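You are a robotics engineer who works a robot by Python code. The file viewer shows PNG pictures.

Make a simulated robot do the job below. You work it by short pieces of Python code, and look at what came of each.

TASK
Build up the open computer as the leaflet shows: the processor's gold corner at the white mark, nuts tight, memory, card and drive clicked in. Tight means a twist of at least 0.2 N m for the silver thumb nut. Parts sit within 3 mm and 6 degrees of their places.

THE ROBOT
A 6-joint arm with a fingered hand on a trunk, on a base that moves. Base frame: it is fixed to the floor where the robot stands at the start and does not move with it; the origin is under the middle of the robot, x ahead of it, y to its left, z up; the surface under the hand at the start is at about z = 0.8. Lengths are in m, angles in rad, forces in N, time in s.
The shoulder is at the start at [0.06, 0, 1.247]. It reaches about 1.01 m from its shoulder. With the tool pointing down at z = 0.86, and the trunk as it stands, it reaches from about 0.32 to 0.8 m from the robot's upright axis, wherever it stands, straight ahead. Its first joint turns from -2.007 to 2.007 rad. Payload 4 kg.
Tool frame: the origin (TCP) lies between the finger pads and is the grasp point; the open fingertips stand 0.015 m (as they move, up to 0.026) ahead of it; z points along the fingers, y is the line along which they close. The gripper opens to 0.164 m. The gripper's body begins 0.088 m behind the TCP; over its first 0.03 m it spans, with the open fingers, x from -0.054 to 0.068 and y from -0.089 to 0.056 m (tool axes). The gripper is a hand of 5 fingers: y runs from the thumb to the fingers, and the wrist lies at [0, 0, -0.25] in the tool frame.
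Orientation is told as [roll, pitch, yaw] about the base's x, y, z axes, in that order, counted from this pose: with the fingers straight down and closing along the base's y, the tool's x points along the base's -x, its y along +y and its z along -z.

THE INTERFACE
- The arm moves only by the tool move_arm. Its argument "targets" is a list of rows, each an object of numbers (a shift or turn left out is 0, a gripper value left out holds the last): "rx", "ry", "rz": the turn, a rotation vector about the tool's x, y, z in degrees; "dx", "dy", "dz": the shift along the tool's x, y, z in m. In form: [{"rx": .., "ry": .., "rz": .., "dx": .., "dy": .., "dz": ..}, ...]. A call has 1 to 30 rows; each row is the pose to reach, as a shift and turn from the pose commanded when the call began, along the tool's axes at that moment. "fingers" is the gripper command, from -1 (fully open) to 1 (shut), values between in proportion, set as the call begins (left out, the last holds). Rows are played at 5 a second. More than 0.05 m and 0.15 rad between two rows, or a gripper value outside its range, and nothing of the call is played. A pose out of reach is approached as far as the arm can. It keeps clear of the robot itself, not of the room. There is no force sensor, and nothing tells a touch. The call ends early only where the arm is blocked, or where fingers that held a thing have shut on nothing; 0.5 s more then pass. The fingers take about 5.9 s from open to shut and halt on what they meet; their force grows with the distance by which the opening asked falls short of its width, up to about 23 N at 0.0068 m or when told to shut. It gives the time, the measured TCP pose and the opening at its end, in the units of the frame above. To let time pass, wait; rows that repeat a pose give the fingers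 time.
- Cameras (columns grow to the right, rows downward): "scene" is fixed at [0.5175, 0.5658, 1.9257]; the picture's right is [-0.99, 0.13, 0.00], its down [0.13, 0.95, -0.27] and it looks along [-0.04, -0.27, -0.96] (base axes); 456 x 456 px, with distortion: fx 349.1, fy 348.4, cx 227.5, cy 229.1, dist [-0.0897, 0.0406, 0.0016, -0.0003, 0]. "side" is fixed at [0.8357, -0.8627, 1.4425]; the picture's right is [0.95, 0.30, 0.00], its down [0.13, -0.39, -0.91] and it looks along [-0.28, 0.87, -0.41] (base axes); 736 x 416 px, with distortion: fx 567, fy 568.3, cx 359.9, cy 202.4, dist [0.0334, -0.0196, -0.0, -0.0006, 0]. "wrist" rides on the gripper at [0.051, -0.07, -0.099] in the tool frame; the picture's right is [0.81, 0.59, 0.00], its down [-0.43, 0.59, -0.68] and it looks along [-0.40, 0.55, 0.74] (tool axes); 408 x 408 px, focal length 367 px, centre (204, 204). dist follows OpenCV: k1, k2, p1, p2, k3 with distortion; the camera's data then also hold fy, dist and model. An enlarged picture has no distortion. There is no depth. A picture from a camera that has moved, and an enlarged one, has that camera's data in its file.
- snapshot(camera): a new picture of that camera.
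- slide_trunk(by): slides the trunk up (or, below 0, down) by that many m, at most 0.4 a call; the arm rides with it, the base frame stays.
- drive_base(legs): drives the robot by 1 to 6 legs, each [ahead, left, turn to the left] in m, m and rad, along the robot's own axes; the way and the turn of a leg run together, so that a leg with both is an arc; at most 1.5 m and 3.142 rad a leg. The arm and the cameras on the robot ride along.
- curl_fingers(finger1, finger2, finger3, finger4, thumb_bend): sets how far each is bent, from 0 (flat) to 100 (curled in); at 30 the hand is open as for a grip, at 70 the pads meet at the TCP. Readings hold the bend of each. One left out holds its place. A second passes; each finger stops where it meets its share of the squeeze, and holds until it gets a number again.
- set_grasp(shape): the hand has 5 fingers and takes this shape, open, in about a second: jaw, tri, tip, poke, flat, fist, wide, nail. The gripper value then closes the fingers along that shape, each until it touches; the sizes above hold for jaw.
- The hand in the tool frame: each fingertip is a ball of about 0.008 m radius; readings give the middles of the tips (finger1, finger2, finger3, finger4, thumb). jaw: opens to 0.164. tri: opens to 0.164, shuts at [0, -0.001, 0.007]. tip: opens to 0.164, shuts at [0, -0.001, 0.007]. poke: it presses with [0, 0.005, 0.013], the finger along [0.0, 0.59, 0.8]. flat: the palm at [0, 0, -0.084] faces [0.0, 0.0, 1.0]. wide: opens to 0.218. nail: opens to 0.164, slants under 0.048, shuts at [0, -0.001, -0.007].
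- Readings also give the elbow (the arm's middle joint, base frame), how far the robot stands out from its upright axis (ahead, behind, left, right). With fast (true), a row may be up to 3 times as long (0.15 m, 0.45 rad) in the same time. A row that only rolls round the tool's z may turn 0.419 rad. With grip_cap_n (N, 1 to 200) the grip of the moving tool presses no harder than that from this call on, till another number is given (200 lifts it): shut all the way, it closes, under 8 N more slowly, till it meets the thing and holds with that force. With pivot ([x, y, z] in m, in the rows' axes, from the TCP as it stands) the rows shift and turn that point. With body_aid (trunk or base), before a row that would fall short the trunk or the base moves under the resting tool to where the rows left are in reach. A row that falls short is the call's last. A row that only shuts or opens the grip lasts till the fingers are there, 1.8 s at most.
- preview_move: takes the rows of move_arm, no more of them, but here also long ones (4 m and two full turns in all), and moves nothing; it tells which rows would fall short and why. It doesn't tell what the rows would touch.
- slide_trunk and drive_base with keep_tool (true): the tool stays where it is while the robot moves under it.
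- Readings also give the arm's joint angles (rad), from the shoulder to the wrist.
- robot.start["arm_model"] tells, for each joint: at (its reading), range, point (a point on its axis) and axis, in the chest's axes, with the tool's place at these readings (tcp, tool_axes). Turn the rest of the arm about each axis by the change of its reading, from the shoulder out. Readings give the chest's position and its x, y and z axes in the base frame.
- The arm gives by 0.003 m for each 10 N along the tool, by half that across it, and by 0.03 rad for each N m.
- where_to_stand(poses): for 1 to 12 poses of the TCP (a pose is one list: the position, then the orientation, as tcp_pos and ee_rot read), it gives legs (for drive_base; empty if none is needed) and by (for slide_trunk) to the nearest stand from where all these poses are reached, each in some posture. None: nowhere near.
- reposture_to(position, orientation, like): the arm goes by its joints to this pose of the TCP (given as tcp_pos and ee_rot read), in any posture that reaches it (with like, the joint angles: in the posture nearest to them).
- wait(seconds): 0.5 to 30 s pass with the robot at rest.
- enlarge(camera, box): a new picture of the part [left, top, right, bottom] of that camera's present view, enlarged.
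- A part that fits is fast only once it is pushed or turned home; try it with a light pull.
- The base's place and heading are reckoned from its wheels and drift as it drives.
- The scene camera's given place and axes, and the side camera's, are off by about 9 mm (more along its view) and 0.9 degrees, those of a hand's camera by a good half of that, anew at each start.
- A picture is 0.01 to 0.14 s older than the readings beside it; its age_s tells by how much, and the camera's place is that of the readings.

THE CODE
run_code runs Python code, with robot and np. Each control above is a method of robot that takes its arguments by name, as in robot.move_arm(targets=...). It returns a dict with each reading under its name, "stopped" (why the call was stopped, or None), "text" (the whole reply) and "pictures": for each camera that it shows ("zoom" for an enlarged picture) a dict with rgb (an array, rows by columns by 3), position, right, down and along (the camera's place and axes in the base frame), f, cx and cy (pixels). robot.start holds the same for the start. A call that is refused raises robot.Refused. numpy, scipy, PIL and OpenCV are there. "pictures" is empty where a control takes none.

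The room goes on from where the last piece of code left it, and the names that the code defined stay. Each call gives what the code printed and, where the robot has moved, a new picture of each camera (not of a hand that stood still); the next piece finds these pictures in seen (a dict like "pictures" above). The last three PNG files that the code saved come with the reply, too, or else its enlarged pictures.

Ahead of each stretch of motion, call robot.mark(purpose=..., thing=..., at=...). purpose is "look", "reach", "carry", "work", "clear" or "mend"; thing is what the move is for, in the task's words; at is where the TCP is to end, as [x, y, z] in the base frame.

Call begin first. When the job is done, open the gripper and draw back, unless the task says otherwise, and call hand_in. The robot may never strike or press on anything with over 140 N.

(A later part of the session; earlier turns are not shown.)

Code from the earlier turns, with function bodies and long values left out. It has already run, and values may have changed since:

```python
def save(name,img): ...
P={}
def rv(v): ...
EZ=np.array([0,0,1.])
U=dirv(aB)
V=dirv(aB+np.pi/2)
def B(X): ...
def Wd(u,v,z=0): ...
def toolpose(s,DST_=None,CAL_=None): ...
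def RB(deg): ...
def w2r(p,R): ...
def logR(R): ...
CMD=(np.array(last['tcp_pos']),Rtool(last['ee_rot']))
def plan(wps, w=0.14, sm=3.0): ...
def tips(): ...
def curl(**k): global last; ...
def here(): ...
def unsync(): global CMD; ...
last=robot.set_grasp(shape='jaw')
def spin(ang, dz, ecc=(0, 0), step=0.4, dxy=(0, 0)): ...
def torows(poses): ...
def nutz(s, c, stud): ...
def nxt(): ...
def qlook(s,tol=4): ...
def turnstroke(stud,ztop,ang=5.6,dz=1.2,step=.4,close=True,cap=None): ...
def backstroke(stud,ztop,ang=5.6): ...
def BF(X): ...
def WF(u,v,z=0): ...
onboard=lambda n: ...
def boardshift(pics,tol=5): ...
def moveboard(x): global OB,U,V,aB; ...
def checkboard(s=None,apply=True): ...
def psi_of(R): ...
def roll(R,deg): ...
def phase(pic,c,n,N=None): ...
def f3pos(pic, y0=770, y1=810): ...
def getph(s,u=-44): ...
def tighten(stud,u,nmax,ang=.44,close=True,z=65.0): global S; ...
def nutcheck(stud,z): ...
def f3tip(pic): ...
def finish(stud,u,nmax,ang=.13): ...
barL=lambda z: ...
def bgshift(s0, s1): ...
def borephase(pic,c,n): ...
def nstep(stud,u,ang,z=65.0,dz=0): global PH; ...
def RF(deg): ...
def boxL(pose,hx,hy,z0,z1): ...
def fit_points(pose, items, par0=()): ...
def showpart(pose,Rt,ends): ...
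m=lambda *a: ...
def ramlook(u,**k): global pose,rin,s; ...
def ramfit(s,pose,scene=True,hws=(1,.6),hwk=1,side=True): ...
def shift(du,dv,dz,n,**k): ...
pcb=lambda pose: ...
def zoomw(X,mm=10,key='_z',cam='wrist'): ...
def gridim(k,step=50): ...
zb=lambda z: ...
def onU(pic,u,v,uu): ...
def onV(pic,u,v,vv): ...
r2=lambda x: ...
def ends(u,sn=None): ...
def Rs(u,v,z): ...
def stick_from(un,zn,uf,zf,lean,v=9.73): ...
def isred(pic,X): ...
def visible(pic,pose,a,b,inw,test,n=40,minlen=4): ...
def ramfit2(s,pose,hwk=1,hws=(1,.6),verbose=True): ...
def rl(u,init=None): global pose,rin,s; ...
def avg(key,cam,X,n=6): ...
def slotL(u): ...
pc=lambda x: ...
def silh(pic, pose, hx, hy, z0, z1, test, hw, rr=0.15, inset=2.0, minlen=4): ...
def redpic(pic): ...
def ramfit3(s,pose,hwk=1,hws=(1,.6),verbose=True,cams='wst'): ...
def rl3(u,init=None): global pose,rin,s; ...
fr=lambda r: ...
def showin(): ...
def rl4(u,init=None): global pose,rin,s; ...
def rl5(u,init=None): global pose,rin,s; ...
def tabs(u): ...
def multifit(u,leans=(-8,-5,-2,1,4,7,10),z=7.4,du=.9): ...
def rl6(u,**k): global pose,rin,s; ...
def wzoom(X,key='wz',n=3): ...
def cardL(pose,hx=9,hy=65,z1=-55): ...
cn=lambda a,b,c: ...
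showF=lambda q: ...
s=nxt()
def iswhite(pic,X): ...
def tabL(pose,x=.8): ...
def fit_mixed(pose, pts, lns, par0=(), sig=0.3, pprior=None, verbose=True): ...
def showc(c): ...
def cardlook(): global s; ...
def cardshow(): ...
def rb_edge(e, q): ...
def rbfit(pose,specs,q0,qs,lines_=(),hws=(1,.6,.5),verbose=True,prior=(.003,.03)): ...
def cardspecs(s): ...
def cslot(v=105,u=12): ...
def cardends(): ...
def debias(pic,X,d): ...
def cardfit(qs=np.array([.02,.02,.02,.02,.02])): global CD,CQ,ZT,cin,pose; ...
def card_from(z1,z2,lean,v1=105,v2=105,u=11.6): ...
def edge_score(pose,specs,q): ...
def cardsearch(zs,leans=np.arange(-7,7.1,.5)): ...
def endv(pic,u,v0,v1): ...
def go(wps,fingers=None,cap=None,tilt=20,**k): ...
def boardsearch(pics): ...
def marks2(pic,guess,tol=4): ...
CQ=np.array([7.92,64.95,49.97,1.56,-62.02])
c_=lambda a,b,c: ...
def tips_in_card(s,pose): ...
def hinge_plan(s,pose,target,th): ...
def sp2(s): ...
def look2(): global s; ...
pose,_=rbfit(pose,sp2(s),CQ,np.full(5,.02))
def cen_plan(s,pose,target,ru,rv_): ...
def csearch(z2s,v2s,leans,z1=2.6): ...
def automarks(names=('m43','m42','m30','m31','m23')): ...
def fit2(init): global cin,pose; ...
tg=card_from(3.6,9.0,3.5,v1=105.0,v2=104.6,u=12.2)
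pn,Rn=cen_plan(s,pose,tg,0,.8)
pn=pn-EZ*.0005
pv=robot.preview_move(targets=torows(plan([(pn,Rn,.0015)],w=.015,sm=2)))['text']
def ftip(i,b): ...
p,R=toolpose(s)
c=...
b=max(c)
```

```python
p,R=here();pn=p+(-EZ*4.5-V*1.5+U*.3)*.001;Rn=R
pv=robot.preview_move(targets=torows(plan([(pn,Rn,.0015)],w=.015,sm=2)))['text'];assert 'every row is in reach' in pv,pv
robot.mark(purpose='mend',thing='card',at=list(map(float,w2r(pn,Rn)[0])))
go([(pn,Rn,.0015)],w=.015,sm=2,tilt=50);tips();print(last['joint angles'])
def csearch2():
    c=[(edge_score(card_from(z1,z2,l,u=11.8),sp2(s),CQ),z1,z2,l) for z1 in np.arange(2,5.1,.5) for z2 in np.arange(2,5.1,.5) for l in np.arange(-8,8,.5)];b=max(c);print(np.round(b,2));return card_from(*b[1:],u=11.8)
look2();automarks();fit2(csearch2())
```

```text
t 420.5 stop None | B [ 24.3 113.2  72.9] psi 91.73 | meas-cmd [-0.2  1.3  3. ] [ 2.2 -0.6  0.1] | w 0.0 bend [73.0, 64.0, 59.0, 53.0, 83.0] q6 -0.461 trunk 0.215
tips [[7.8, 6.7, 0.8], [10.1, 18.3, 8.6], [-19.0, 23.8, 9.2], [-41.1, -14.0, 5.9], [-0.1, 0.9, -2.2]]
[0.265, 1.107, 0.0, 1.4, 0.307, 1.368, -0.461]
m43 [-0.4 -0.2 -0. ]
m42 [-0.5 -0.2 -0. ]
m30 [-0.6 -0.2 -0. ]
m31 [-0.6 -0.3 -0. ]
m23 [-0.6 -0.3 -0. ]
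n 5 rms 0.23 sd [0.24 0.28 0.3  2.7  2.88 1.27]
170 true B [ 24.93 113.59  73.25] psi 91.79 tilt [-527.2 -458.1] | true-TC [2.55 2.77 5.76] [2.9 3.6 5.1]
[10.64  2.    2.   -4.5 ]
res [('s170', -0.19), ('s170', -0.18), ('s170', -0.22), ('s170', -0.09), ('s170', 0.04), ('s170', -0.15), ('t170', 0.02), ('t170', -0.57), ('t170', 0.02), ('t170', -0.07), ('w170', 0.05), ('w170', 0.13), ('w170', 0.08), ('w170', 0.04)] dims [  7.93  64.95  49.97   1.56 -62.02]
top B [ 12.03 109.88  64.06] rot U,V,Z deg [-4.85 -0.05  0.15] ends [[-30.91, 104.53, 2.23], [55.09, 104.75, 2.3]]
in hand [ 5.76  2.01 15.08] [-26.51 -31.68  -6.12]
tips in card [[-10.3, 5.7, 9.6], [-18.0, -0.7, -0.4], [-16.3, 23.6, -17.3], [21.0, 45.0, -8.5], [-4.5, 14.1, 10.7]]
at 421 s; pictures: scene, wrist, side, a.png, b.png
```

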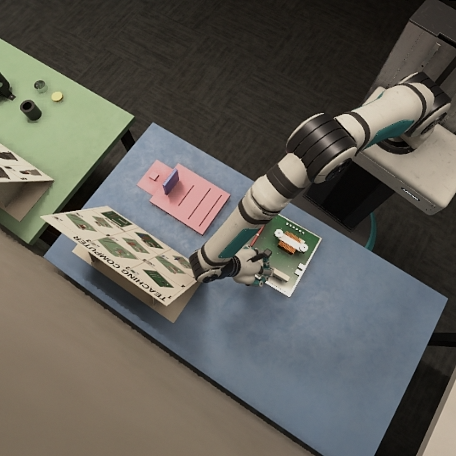

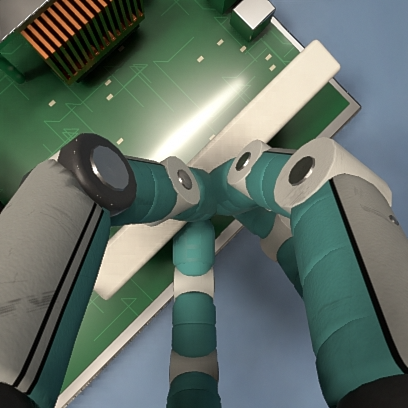

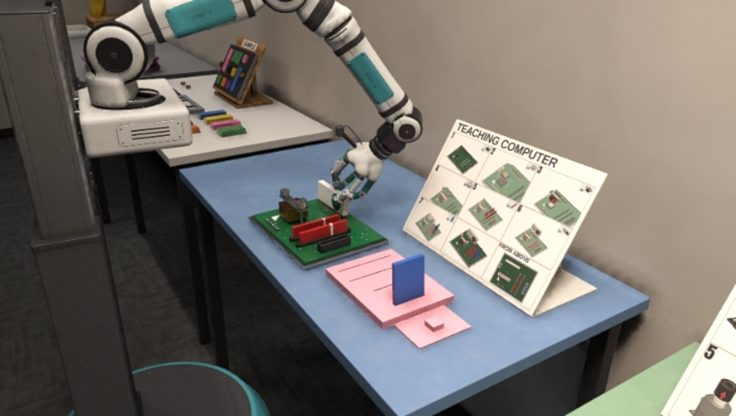

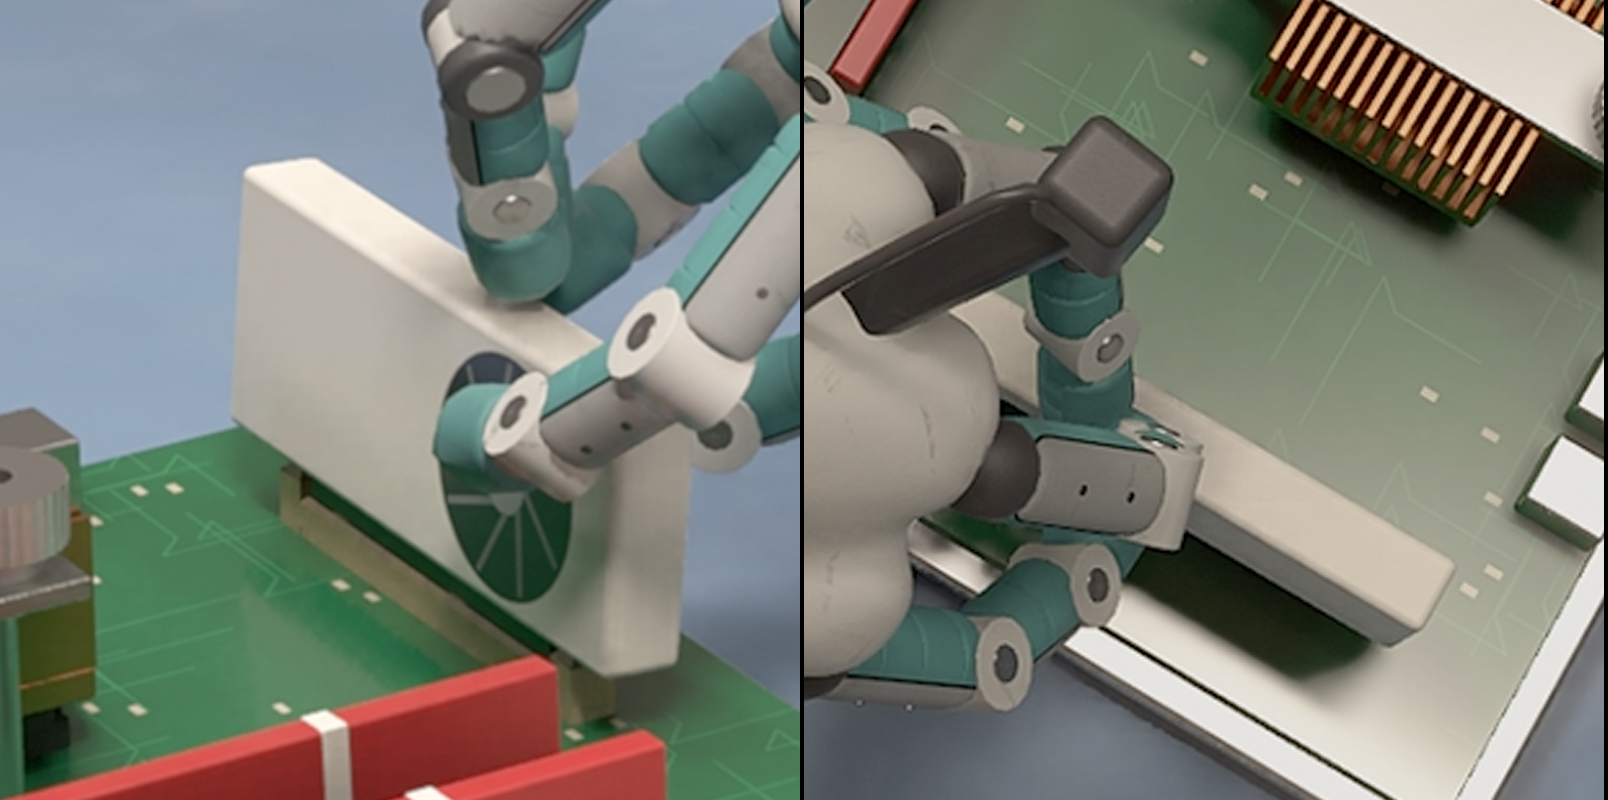

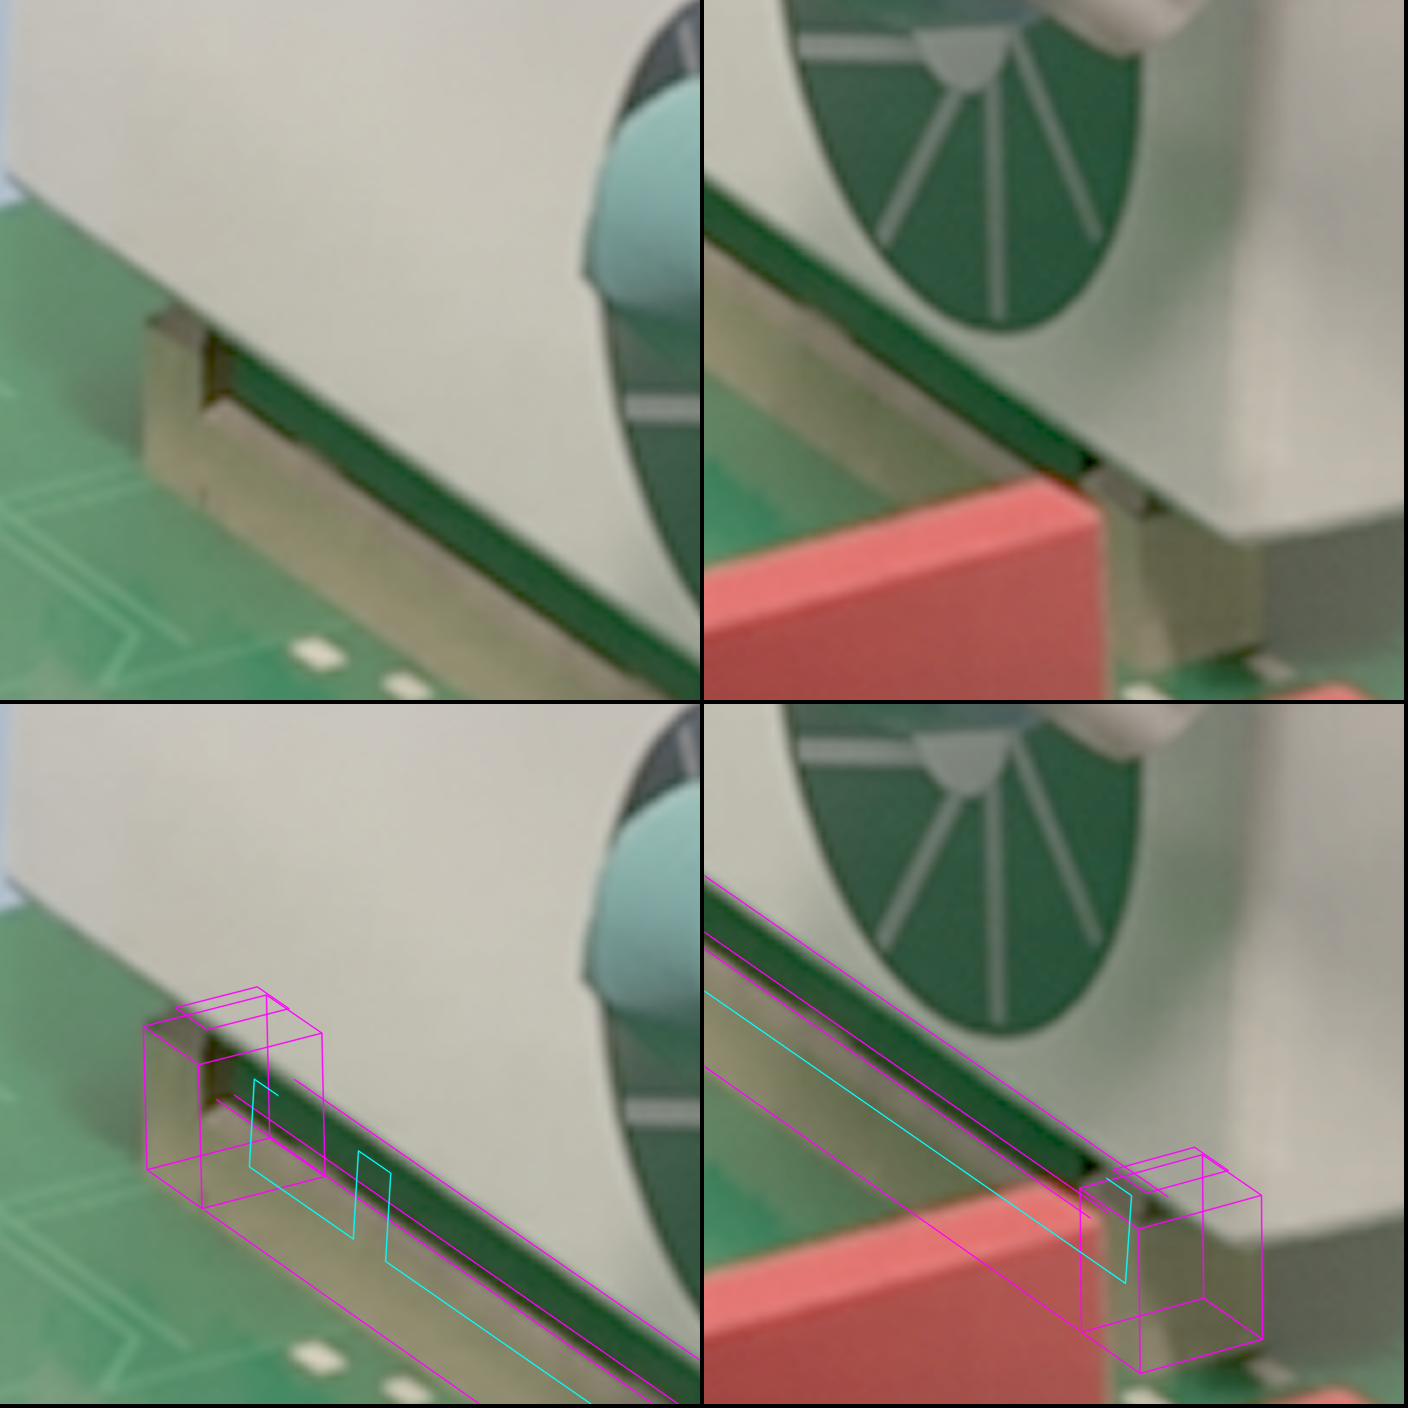

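```python
pa,Ra=here();unsync();p,R=here();print(B(p))
a=logR(RB(90)@R.T)
p1=Wd(24.3,111.5,75.5);p2=Wd(27,111.5,106);R2=rv(a*.16)@R
wps=[(p1,rv(a*.01)@R,.003),(p2,R2,.007)]
pv=robot.preview_move(targets=torows(plan(wps,sm=2)))['text'];assert 'every row is in reach' in pv,pv
robot.mark(purpose='mend',thing='card',at=list(map(float,w2r(p2,R2)[0])))
go(wps,sm=2,tilt=50);tips()
look2();automarks();fit2(csearch2())
```

```text
[ 23.3483 110.5915  68.0913]
t 422.8 stop None | B [ 25.9 111.6 107.2] psi 89.98 | meas-cmd [-1.1  0.   1.2] [-8.9  2.1  2.6] | w 0.0 bend [73.0, 63.0, 61.0, 53.0, 73.0] q6 -0.452 trunk 0.215
tips [[7.5, 7.0, -0.9], [10.5, 17.9, 8.2], [-32.8, 10.1, 3.3], [-40.2, -13.7, 6.0], [-0.1, 0.9, -2.2]]
m43 [-1.8  0.4 -0. ]
m42 [-1.7  0.5 -0. ]
m30 [-1.4 -0.6 -0. ]
m31 [-1.4 -0.6 -0. ]
m23 [-1.2 -0.7 -0. ]
n 5 rms 1.44 sd [0.34 0.38 0.4  2.85 2.94 1.73]
171 true B [ 26.45 111.43 104.81] psi 90.49 tilt [-448.3 -413.9] | true-TC [ 0.45 -0.33 -0.59] [-8.6  1.9 11.6]
[8.47 2.5  2.   5.5 ]
res [('s171', -0.29), ('s171', 0.11), ('s171', -0.17), ('s171', 0.04), ('s171', -0.21), ('s171', 0.14), ('t171', -0.35), ('t171', -0.5), ('t171', 0.0), ('t171', 0.35), ('w171', 0.1), ('w171', 0.26), ('w171', -0.24), ('w171', 0.07)] dims [  7.91  64.95  49.97   1.56 -62.02]
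top B [12.   98.75 63.75] rot U,V,Z deg [6.71 0.08 0.01] ends [[-31.09, 105.98, 2.21], [54.91, 106.0, 2.1]]
in hand [-6.09  7.72 44.26] [-33.54 -25.9   -7.53]
tips in card [[-25.5, 8.0, 38.9], [-30.7, 1.2, 27.2], [-16.0, 42.2, 19.0], [6.8, 47.8, 27.5], [-19.2, 15.5, 40.4]]
at 423 s; pictures: scene, wrist, side, a.png, b.png
```

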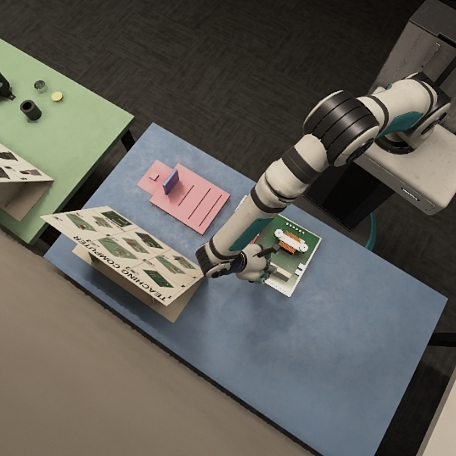

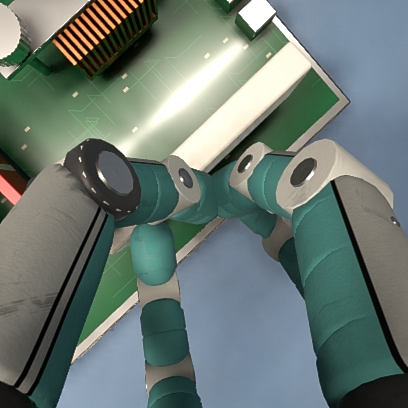

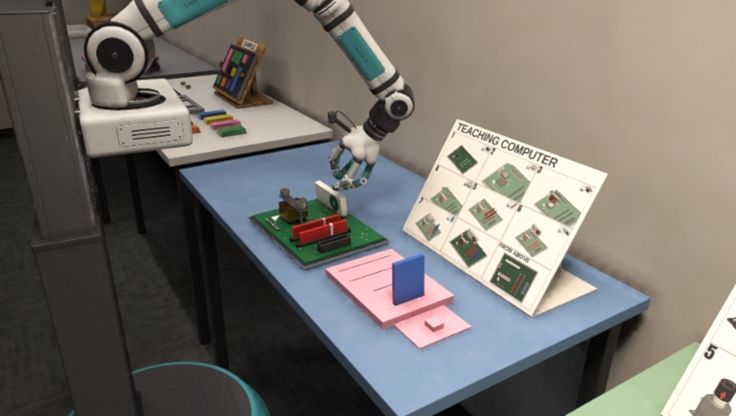

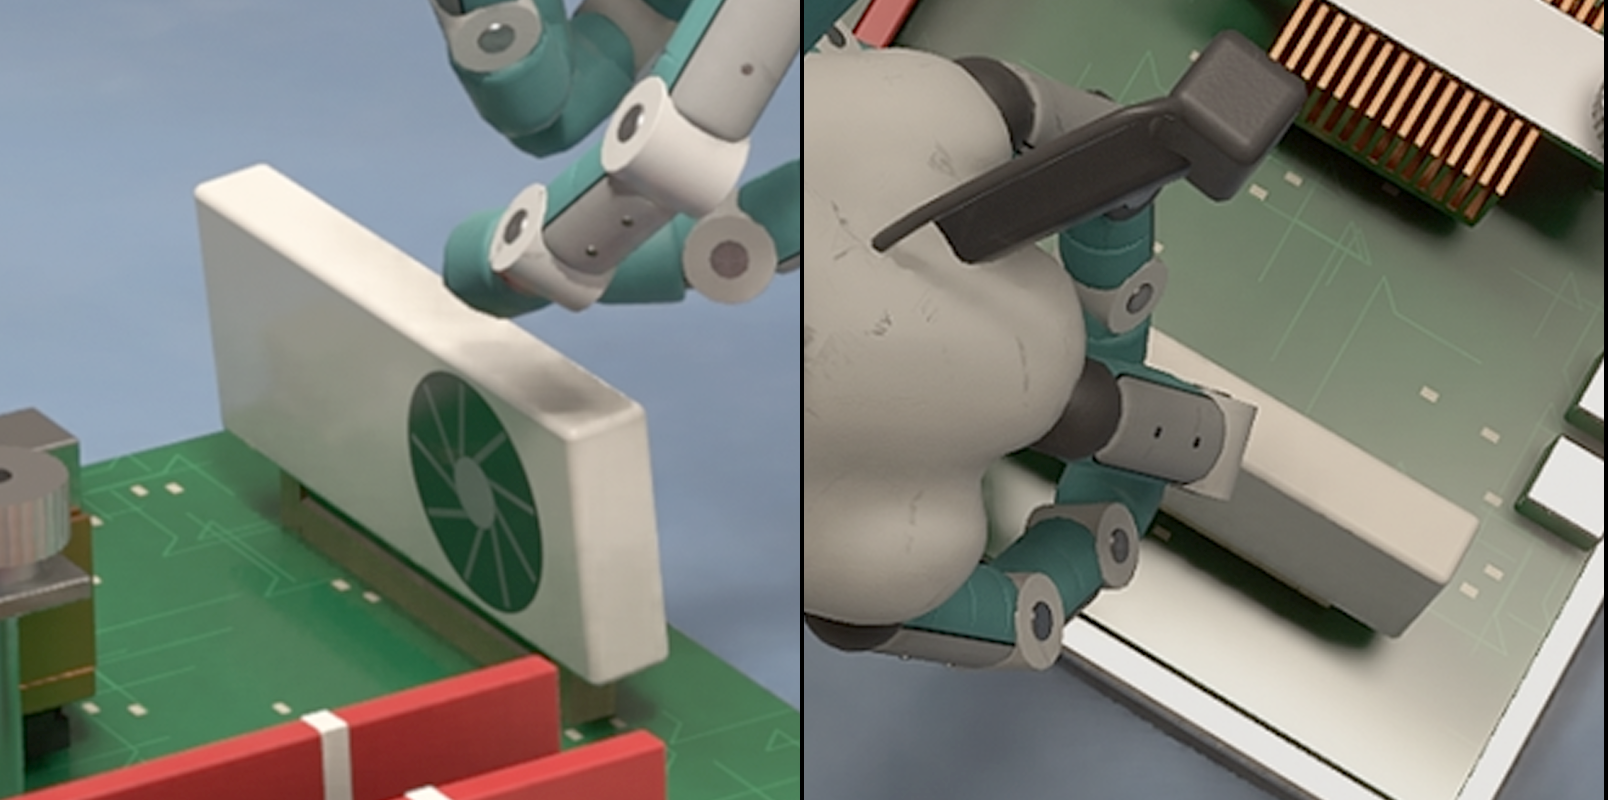

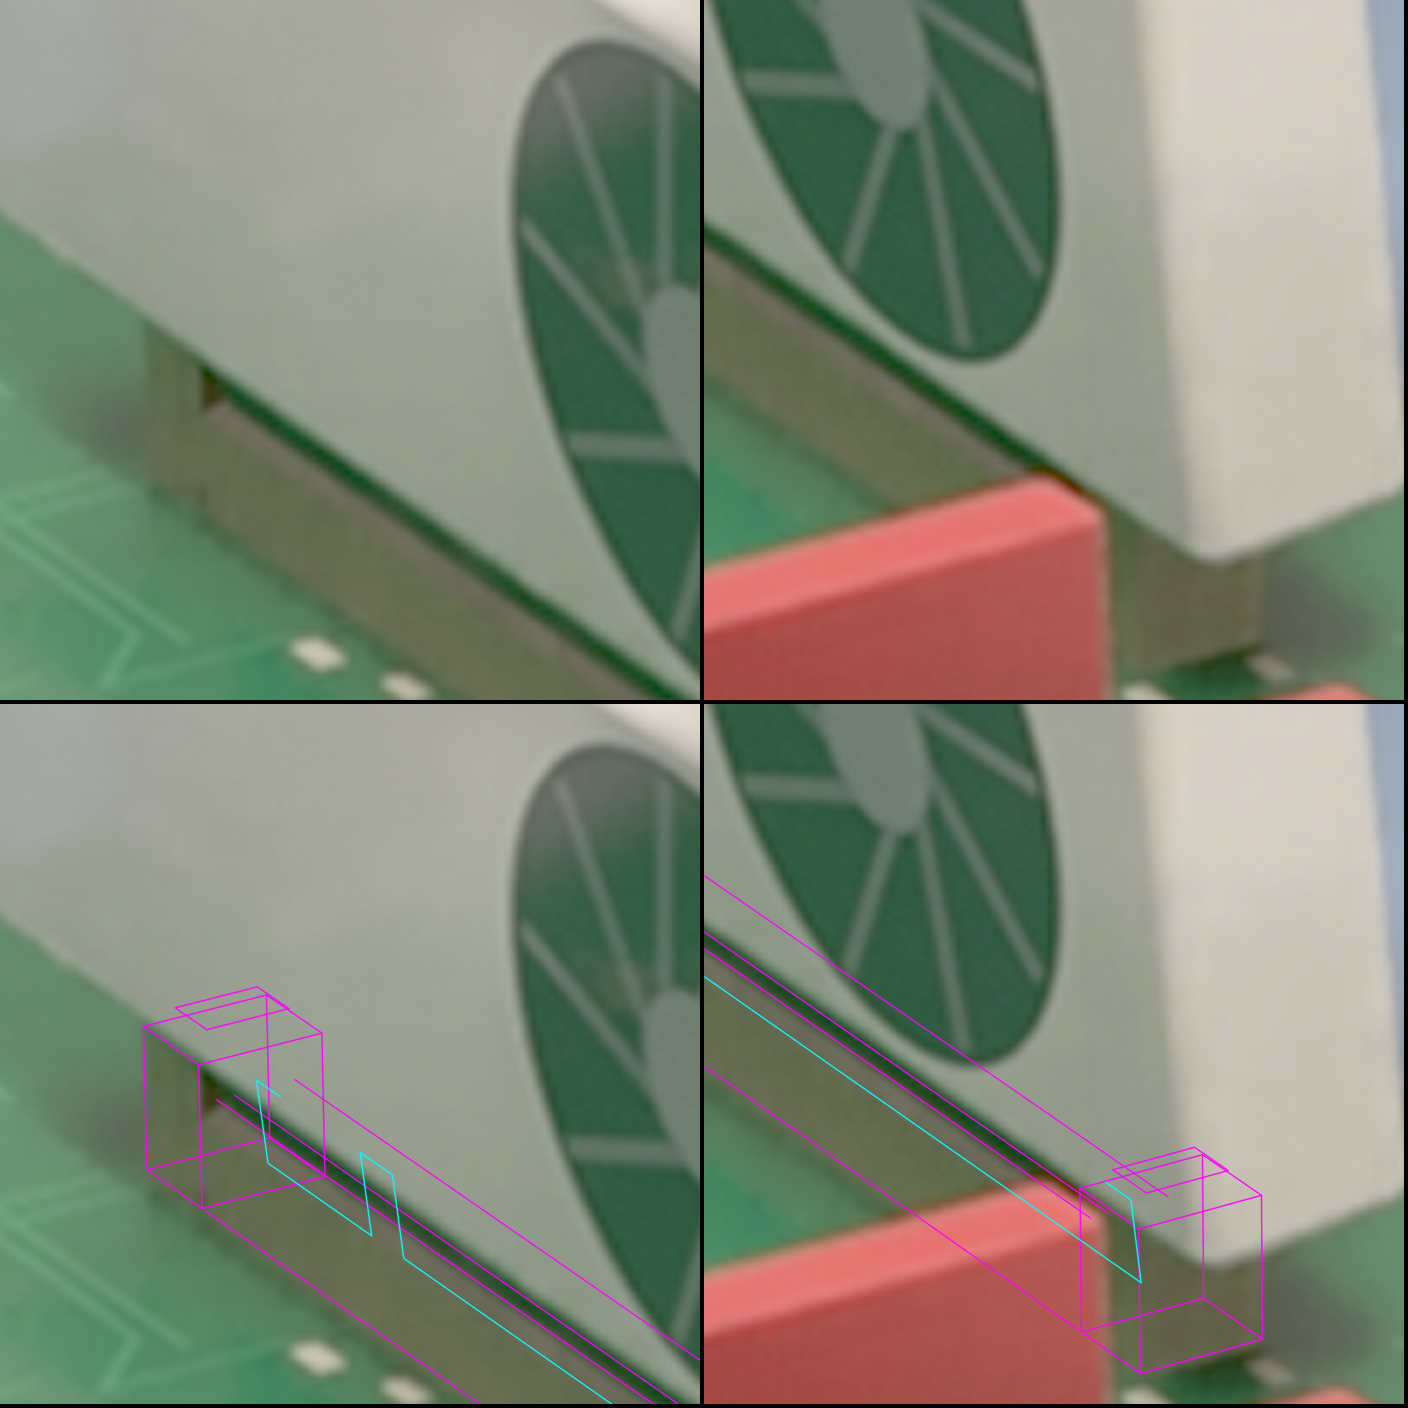

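```python
unsync();print(B(here()[0]),fr(35))
p1=Wd(22,108,108);p2=Wd(12,100,90)
robot.mark(purpose='mend',thing='card',at=list(map(float,w2r(Wd(12,100.5,60),RB(90))[0])))
R=here()[1];a=logR(RB(90)@R.T)
go([(p1,rv(a*.6)@R,.01),(p2,RB(90),.008)],fingers=fr(35),w=.07,sm=2,tilt=50);tips()
curl(finger1=44,finger4=44,finger2=57,finger3=57,thumb_bend=61)
cardlook();pose=cardsearch(np.arange(1,6,.5));cardfit()
```

```text
[ 27.  111.5 106. ] 0.3414634146341463
t 425.4 stop None | B [12.4 99.8 92. ] psi 90.16 | meas-cmd [ 0.4 -0.2  2. ] [-6.   0.9  2.7] | w 0.0531 bend [57.0, 57.0, 57.0, 57.0, 57.0] q6 -0.243 trunk 0.215
tips [[33.4, -11.0, 6.8], [20.3, 27.8, 6.5], [-19.0, 27.7, 6.7], [-32.8, -11.0, 7.9], [-0.6, -34.8, 7.2]]
t 426.6 stop None | B [12.  99.5 91. ] psi 90.16 | meas-cmd [ 0.  -0.5  1. ] [-6.   0.9  2.7] | w 0.0427 bend [45.0, 56.0, 56.0, 45.0, 61.0] q6 -0.244 trunk 0.215
tips [[56.5, -19.1, 7.0], [20.9, 29.9, 6.8], [-21.1, 30.2, 6.9], [-57.1, -18.3, 7.3], [0.1, -25.9, 6.5]]
172 true B [11.89 99.39 91.17] psi 90.10 tilt [-2.2 -5. ] | true-TC [ 0.9  -0.87  1.77] [-5.1  2.2  1.7]
tips [[56.5, -19.1, 7.0], [20.9, 29.9, 6.8], [-21.1, 30.2, 6.9], [-57.1, -18.3, 7.3], [0.1, -25.9, 6.5]]
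best [8.2 2.5 0.  5.5]
res [('s172', 0.0), ('s172', 0.17), ('s172', -0.28), ('s172', 0.01), ('s172', -0.09), ('s172', -0.41), ('t172', 0.15), ('t172', 0.13), ('t172', 0.06), ('t172', -0.24), ('t172', -0.16), ('t172', -0.53), ('w172', 0.01), ('w172', -0.03), ('w172', 0.04), ('w172', -0.02), ('w172', 0.04)] dims [  7.92  64.88  49.97   1.56 -62.02]
top B [11.9  99.33 64.19] rot U,V,Z deg [5.62 0.24 0.11] ends [[-31.36, 105.31, 2.64], [54.64, 105.49, 2.3]]
in hand [-0.07  0.08 26.98] [-5.91  0.1  -0.02]
at 427 s; pictures: scene, wrist, side, c.png
```

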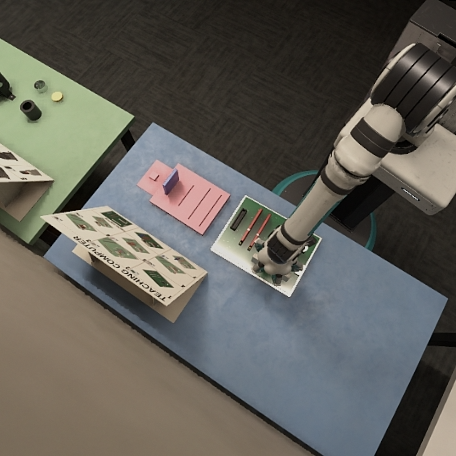

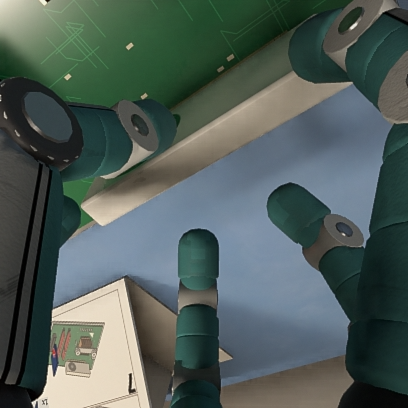

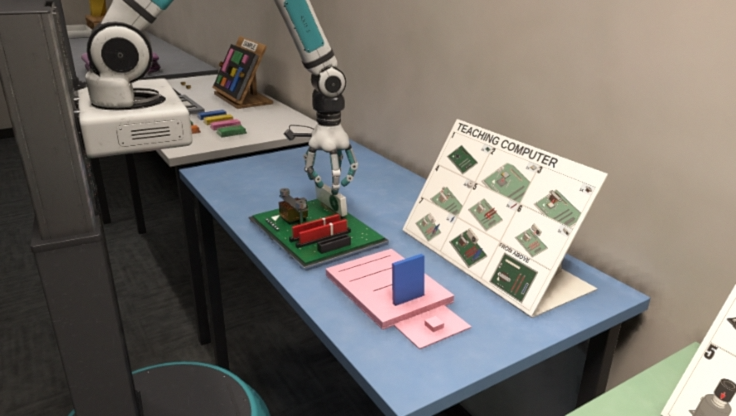

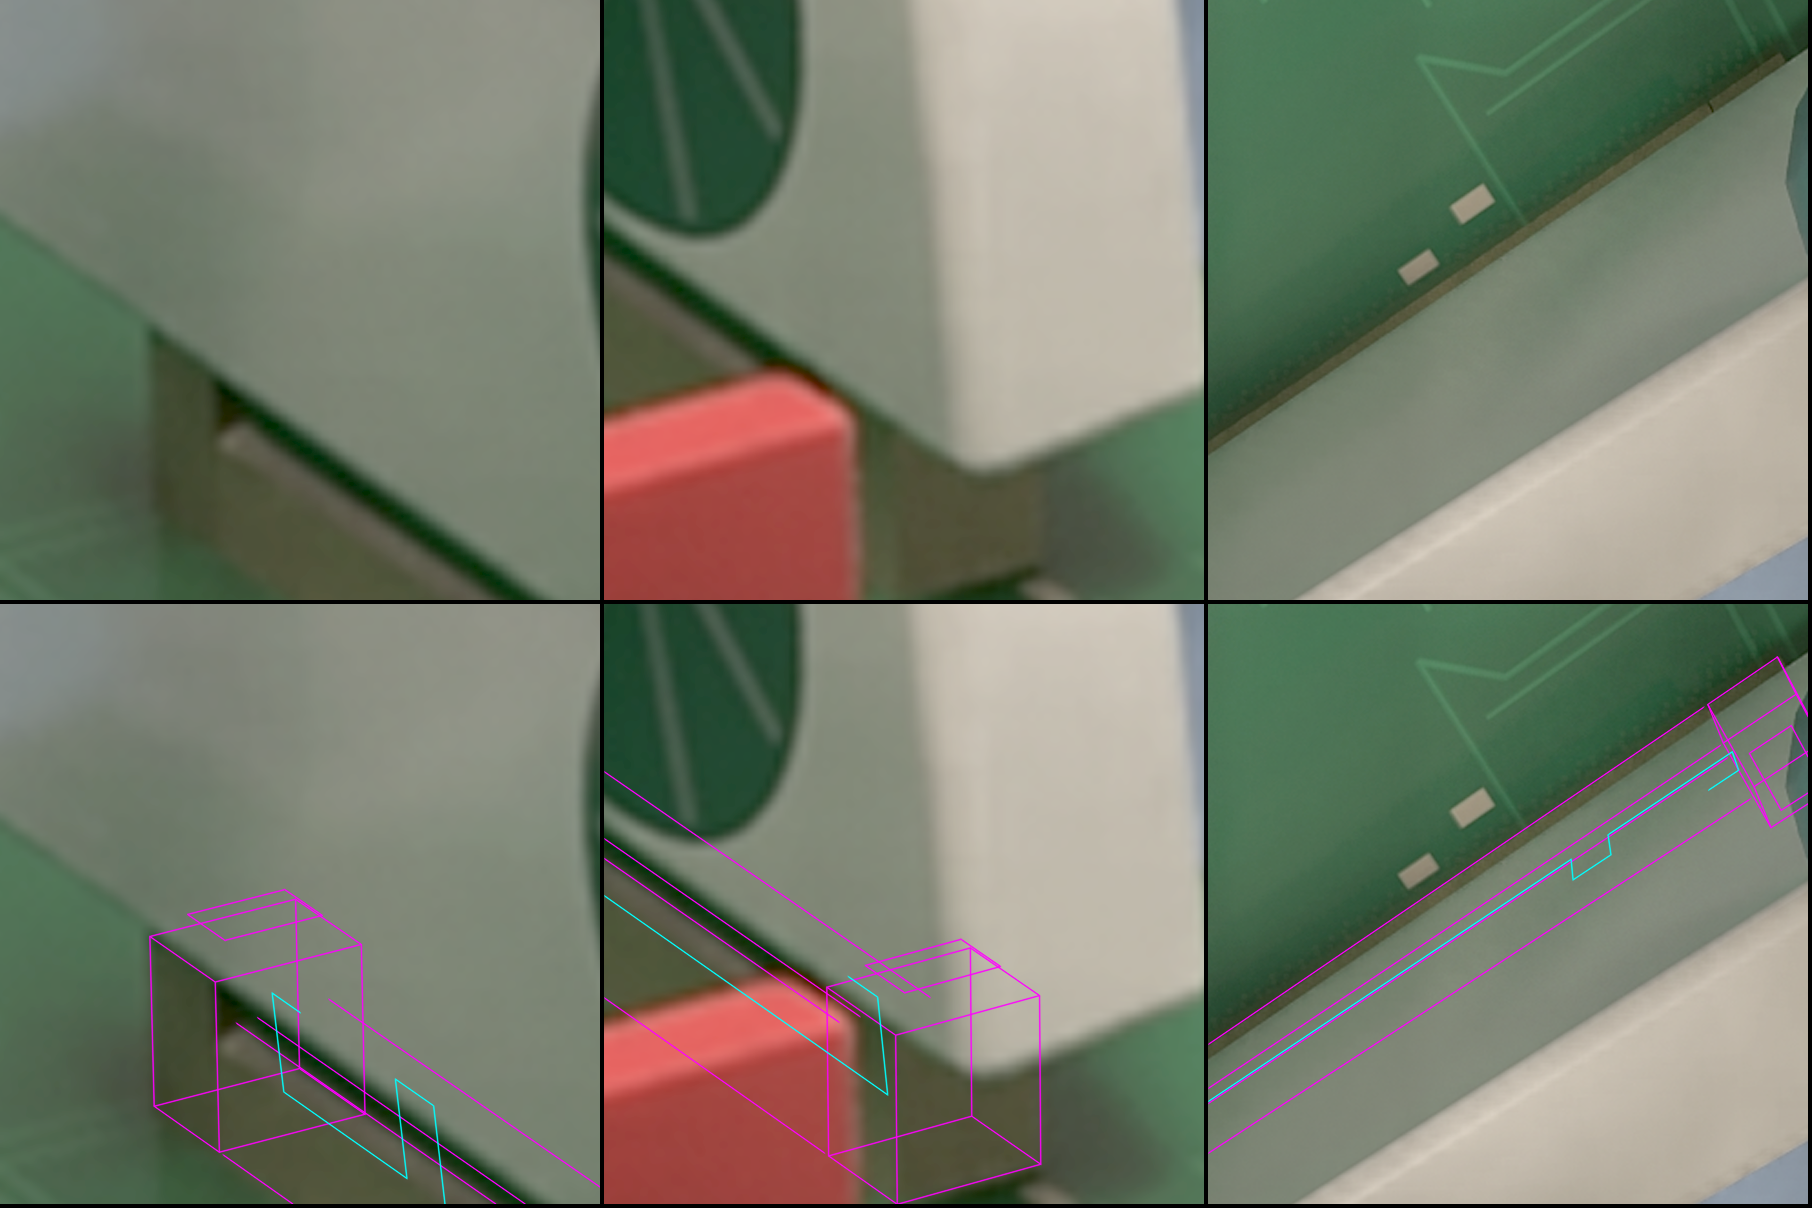

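```python
p1=Wd(12,100,66);p2=Wd(12,102.6,60)
robot.mark(purpose='mend',thing='card',at=list(map(float,w2r(p2,RB(90))[0])))
go([(p1,RB(90),.008),(p2,RB(90),.003)],sm=2)
curl(finger1=52,finger4=52,finger2=70.5,finger3=70.5,thumb_bend=70.5)
cardlook();pose=cardsearch(np.arange(1,6,.5));cardfit()
```

```text
t 428.3 stop None | B [ 12.9 101.6  61.9] psi 90.16 | meas-cmd [ 0.9 -1.   1.9] [-1.9 -6.   2.7] | w 0.0436 bend [44.0, 56.0, 56.0, 44.0, 61.0] q6 -0.223 trunk 0.215
t 429.6 stop None | B [ 13.  102.1  62.1] psi 90.16 | meas-cmd [ 1.  -0.4  2.1] [-1.9 -6.   2.7] | w 0.028 bend [52.0, 61.0, 61.0, 52.0, 69.0] q6 -0.223 trunk 0.215
tips [[42.6, -13.7, 6.9], [12.8, 19.2, 11.0], [-13.2, 18.9, 11.2], [-42.8, -14.7, 7.1], [0.1, -9.7, 7.3]]
173 true B [ 12.71 102.72  60.75] psi 90.12 tilt [ 4.9 -1.4] | true-TC [ 1.54 -0.89  2.5 ] [-6.4 -2.7  3.8]
tips [[42.6, -13.7, 6.9], [12.8, 19.2, 11.0], [-13.2, 18.9, 11.2], [-42.8, -14.7, 7.1], [0.1, -9.7, 7.3]]
best [ 8.26  2.5   0.   -2.  ]
res [('s173', -0.1), ('s173', 0.12), ('s173', -0.22), ('s173', 0.1), ('s173', 0.03), ('s173', -0.43), ('t173', 0.12), ('t173', 0.24), ('t173', 0.03), ('t173', -0.21), ('t173', -0.02), ('t173', -0.09), ('w173', 0.01), ('w173', 0.01), ('w173', 0.0), ('w173', -0.08), ('w173', 0.1)] dims [  7.91  64.88  49.97   1.56 -62.02]
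top B [ 11.94 107.55  64.53] rot U,V,Z deg [-2.35  0.15  0.07] ends [[-31.22, 104.96, 2.67], [54.78, 105.06, 2.45]]
in hand [ 0.75  4.82 -3.79] [2.27 0.43 0.04]
at 430 s; pictures: scene, wrist, side, c.png
```

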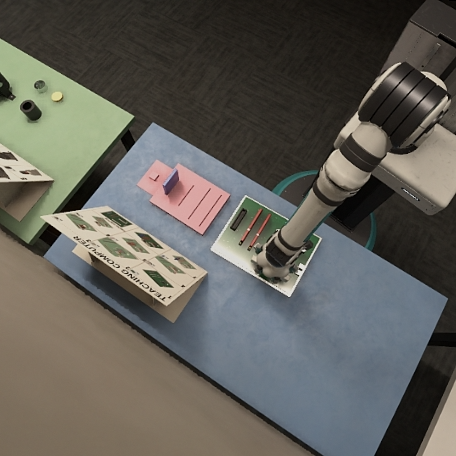

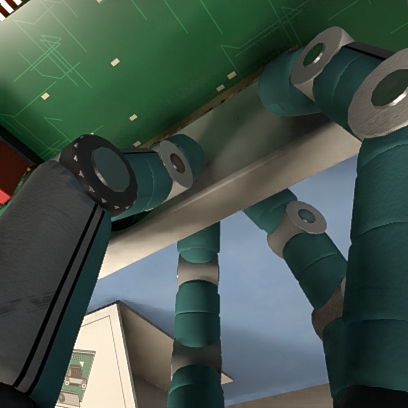

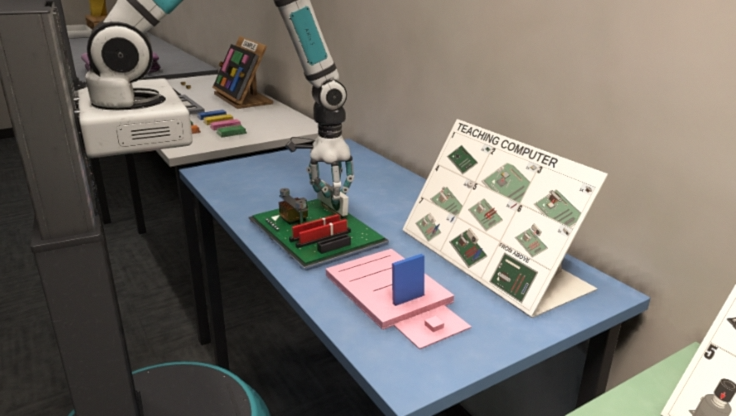

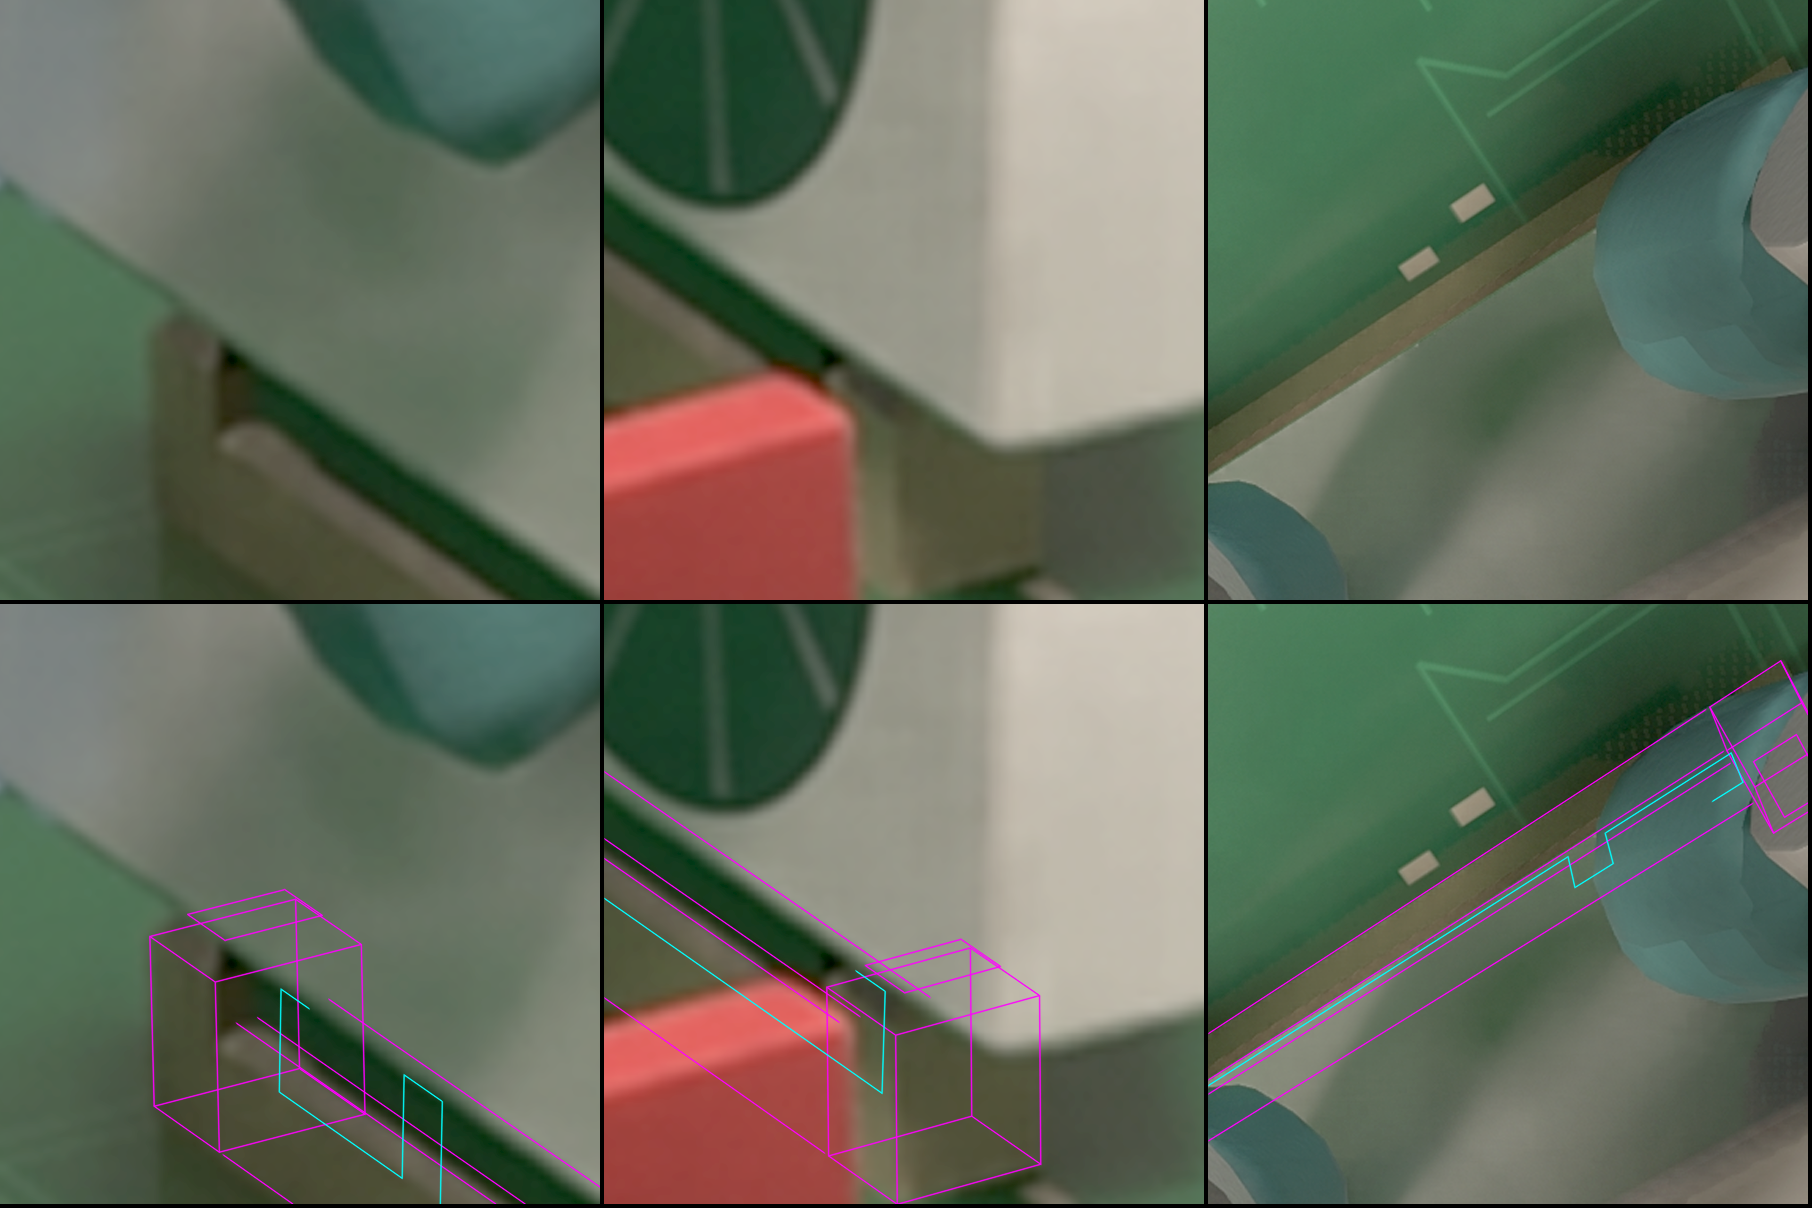

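```python
OFF=[1.1,-.9,1.8]
p,R=here();p1=p+(-V*2.6-EZ*.5)*.001;p2=p+(-V*4.6-U*1.3-EZ*10)*.001
robot.mark(purpose='work',thing='card',at=list(map(float,w2r(p1,R)[0])))
go([(p1,R,.0015),(p2,R,.002)],sm=2)
cardlook();pose=cardsearch(np.arange(1,6,.5));cardfit()
```

```text
t 431.6 stop None | B [ 11.4 100.3  55. ] psi 90.04 | meas-cmd [-0.1  2.1  4.3] [ 6.5  0.9 -1.3] | w 0.0282 bend [52.0, 61.0, 61.0, 52.0, 71.0] q6 -0.22 trunk 0.215
174 true B [11.94 99.9  54.1 ] psi 90.12 tilt [3.9 3.8] | true-TC [2.09 0.82 5.87] [-1.2 -1.7  3.7]
tips [[42.6, -13.7, 6.9], [11.2, 18.6, 12.8], [-10.4, 19.2, 12.2], [-42.8, -14.7, 7.1], [1.2, -7.1, 6.8]]
best [ 8.   2.   0.  -0.5]
res [('s174', -0.07), ('s174', 0.09), ('s174', 0.0), ('s174', 0.06), ('s174', -0.16), ('s174', -0.39), ('t174', -0.37), ('t174', 0.29), ('t174', 0.06), ('t174', -0.37), ('t174', -0.08), ('t174', -0.13), ('w174', 0.0), ('w174', 0.01), ('w174', -0.01), ('w174', -0.01), ('w174', 0.02)] dims [  7.89  64.87  49.97   1.57 -62.02]
top B [ 11.77 105.64  64.1 ] rot U,V,Z deg [-0.59 -0.06 -0.03] ends [[-31.17, 105.03, 2.03], [54.83, 104.98, 2.12]]
in hand [ 0.12  5.78 -9.98] [0.81 0.17 0.15]
at 432 s; pictures: scene, wrist, side, c.png
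```

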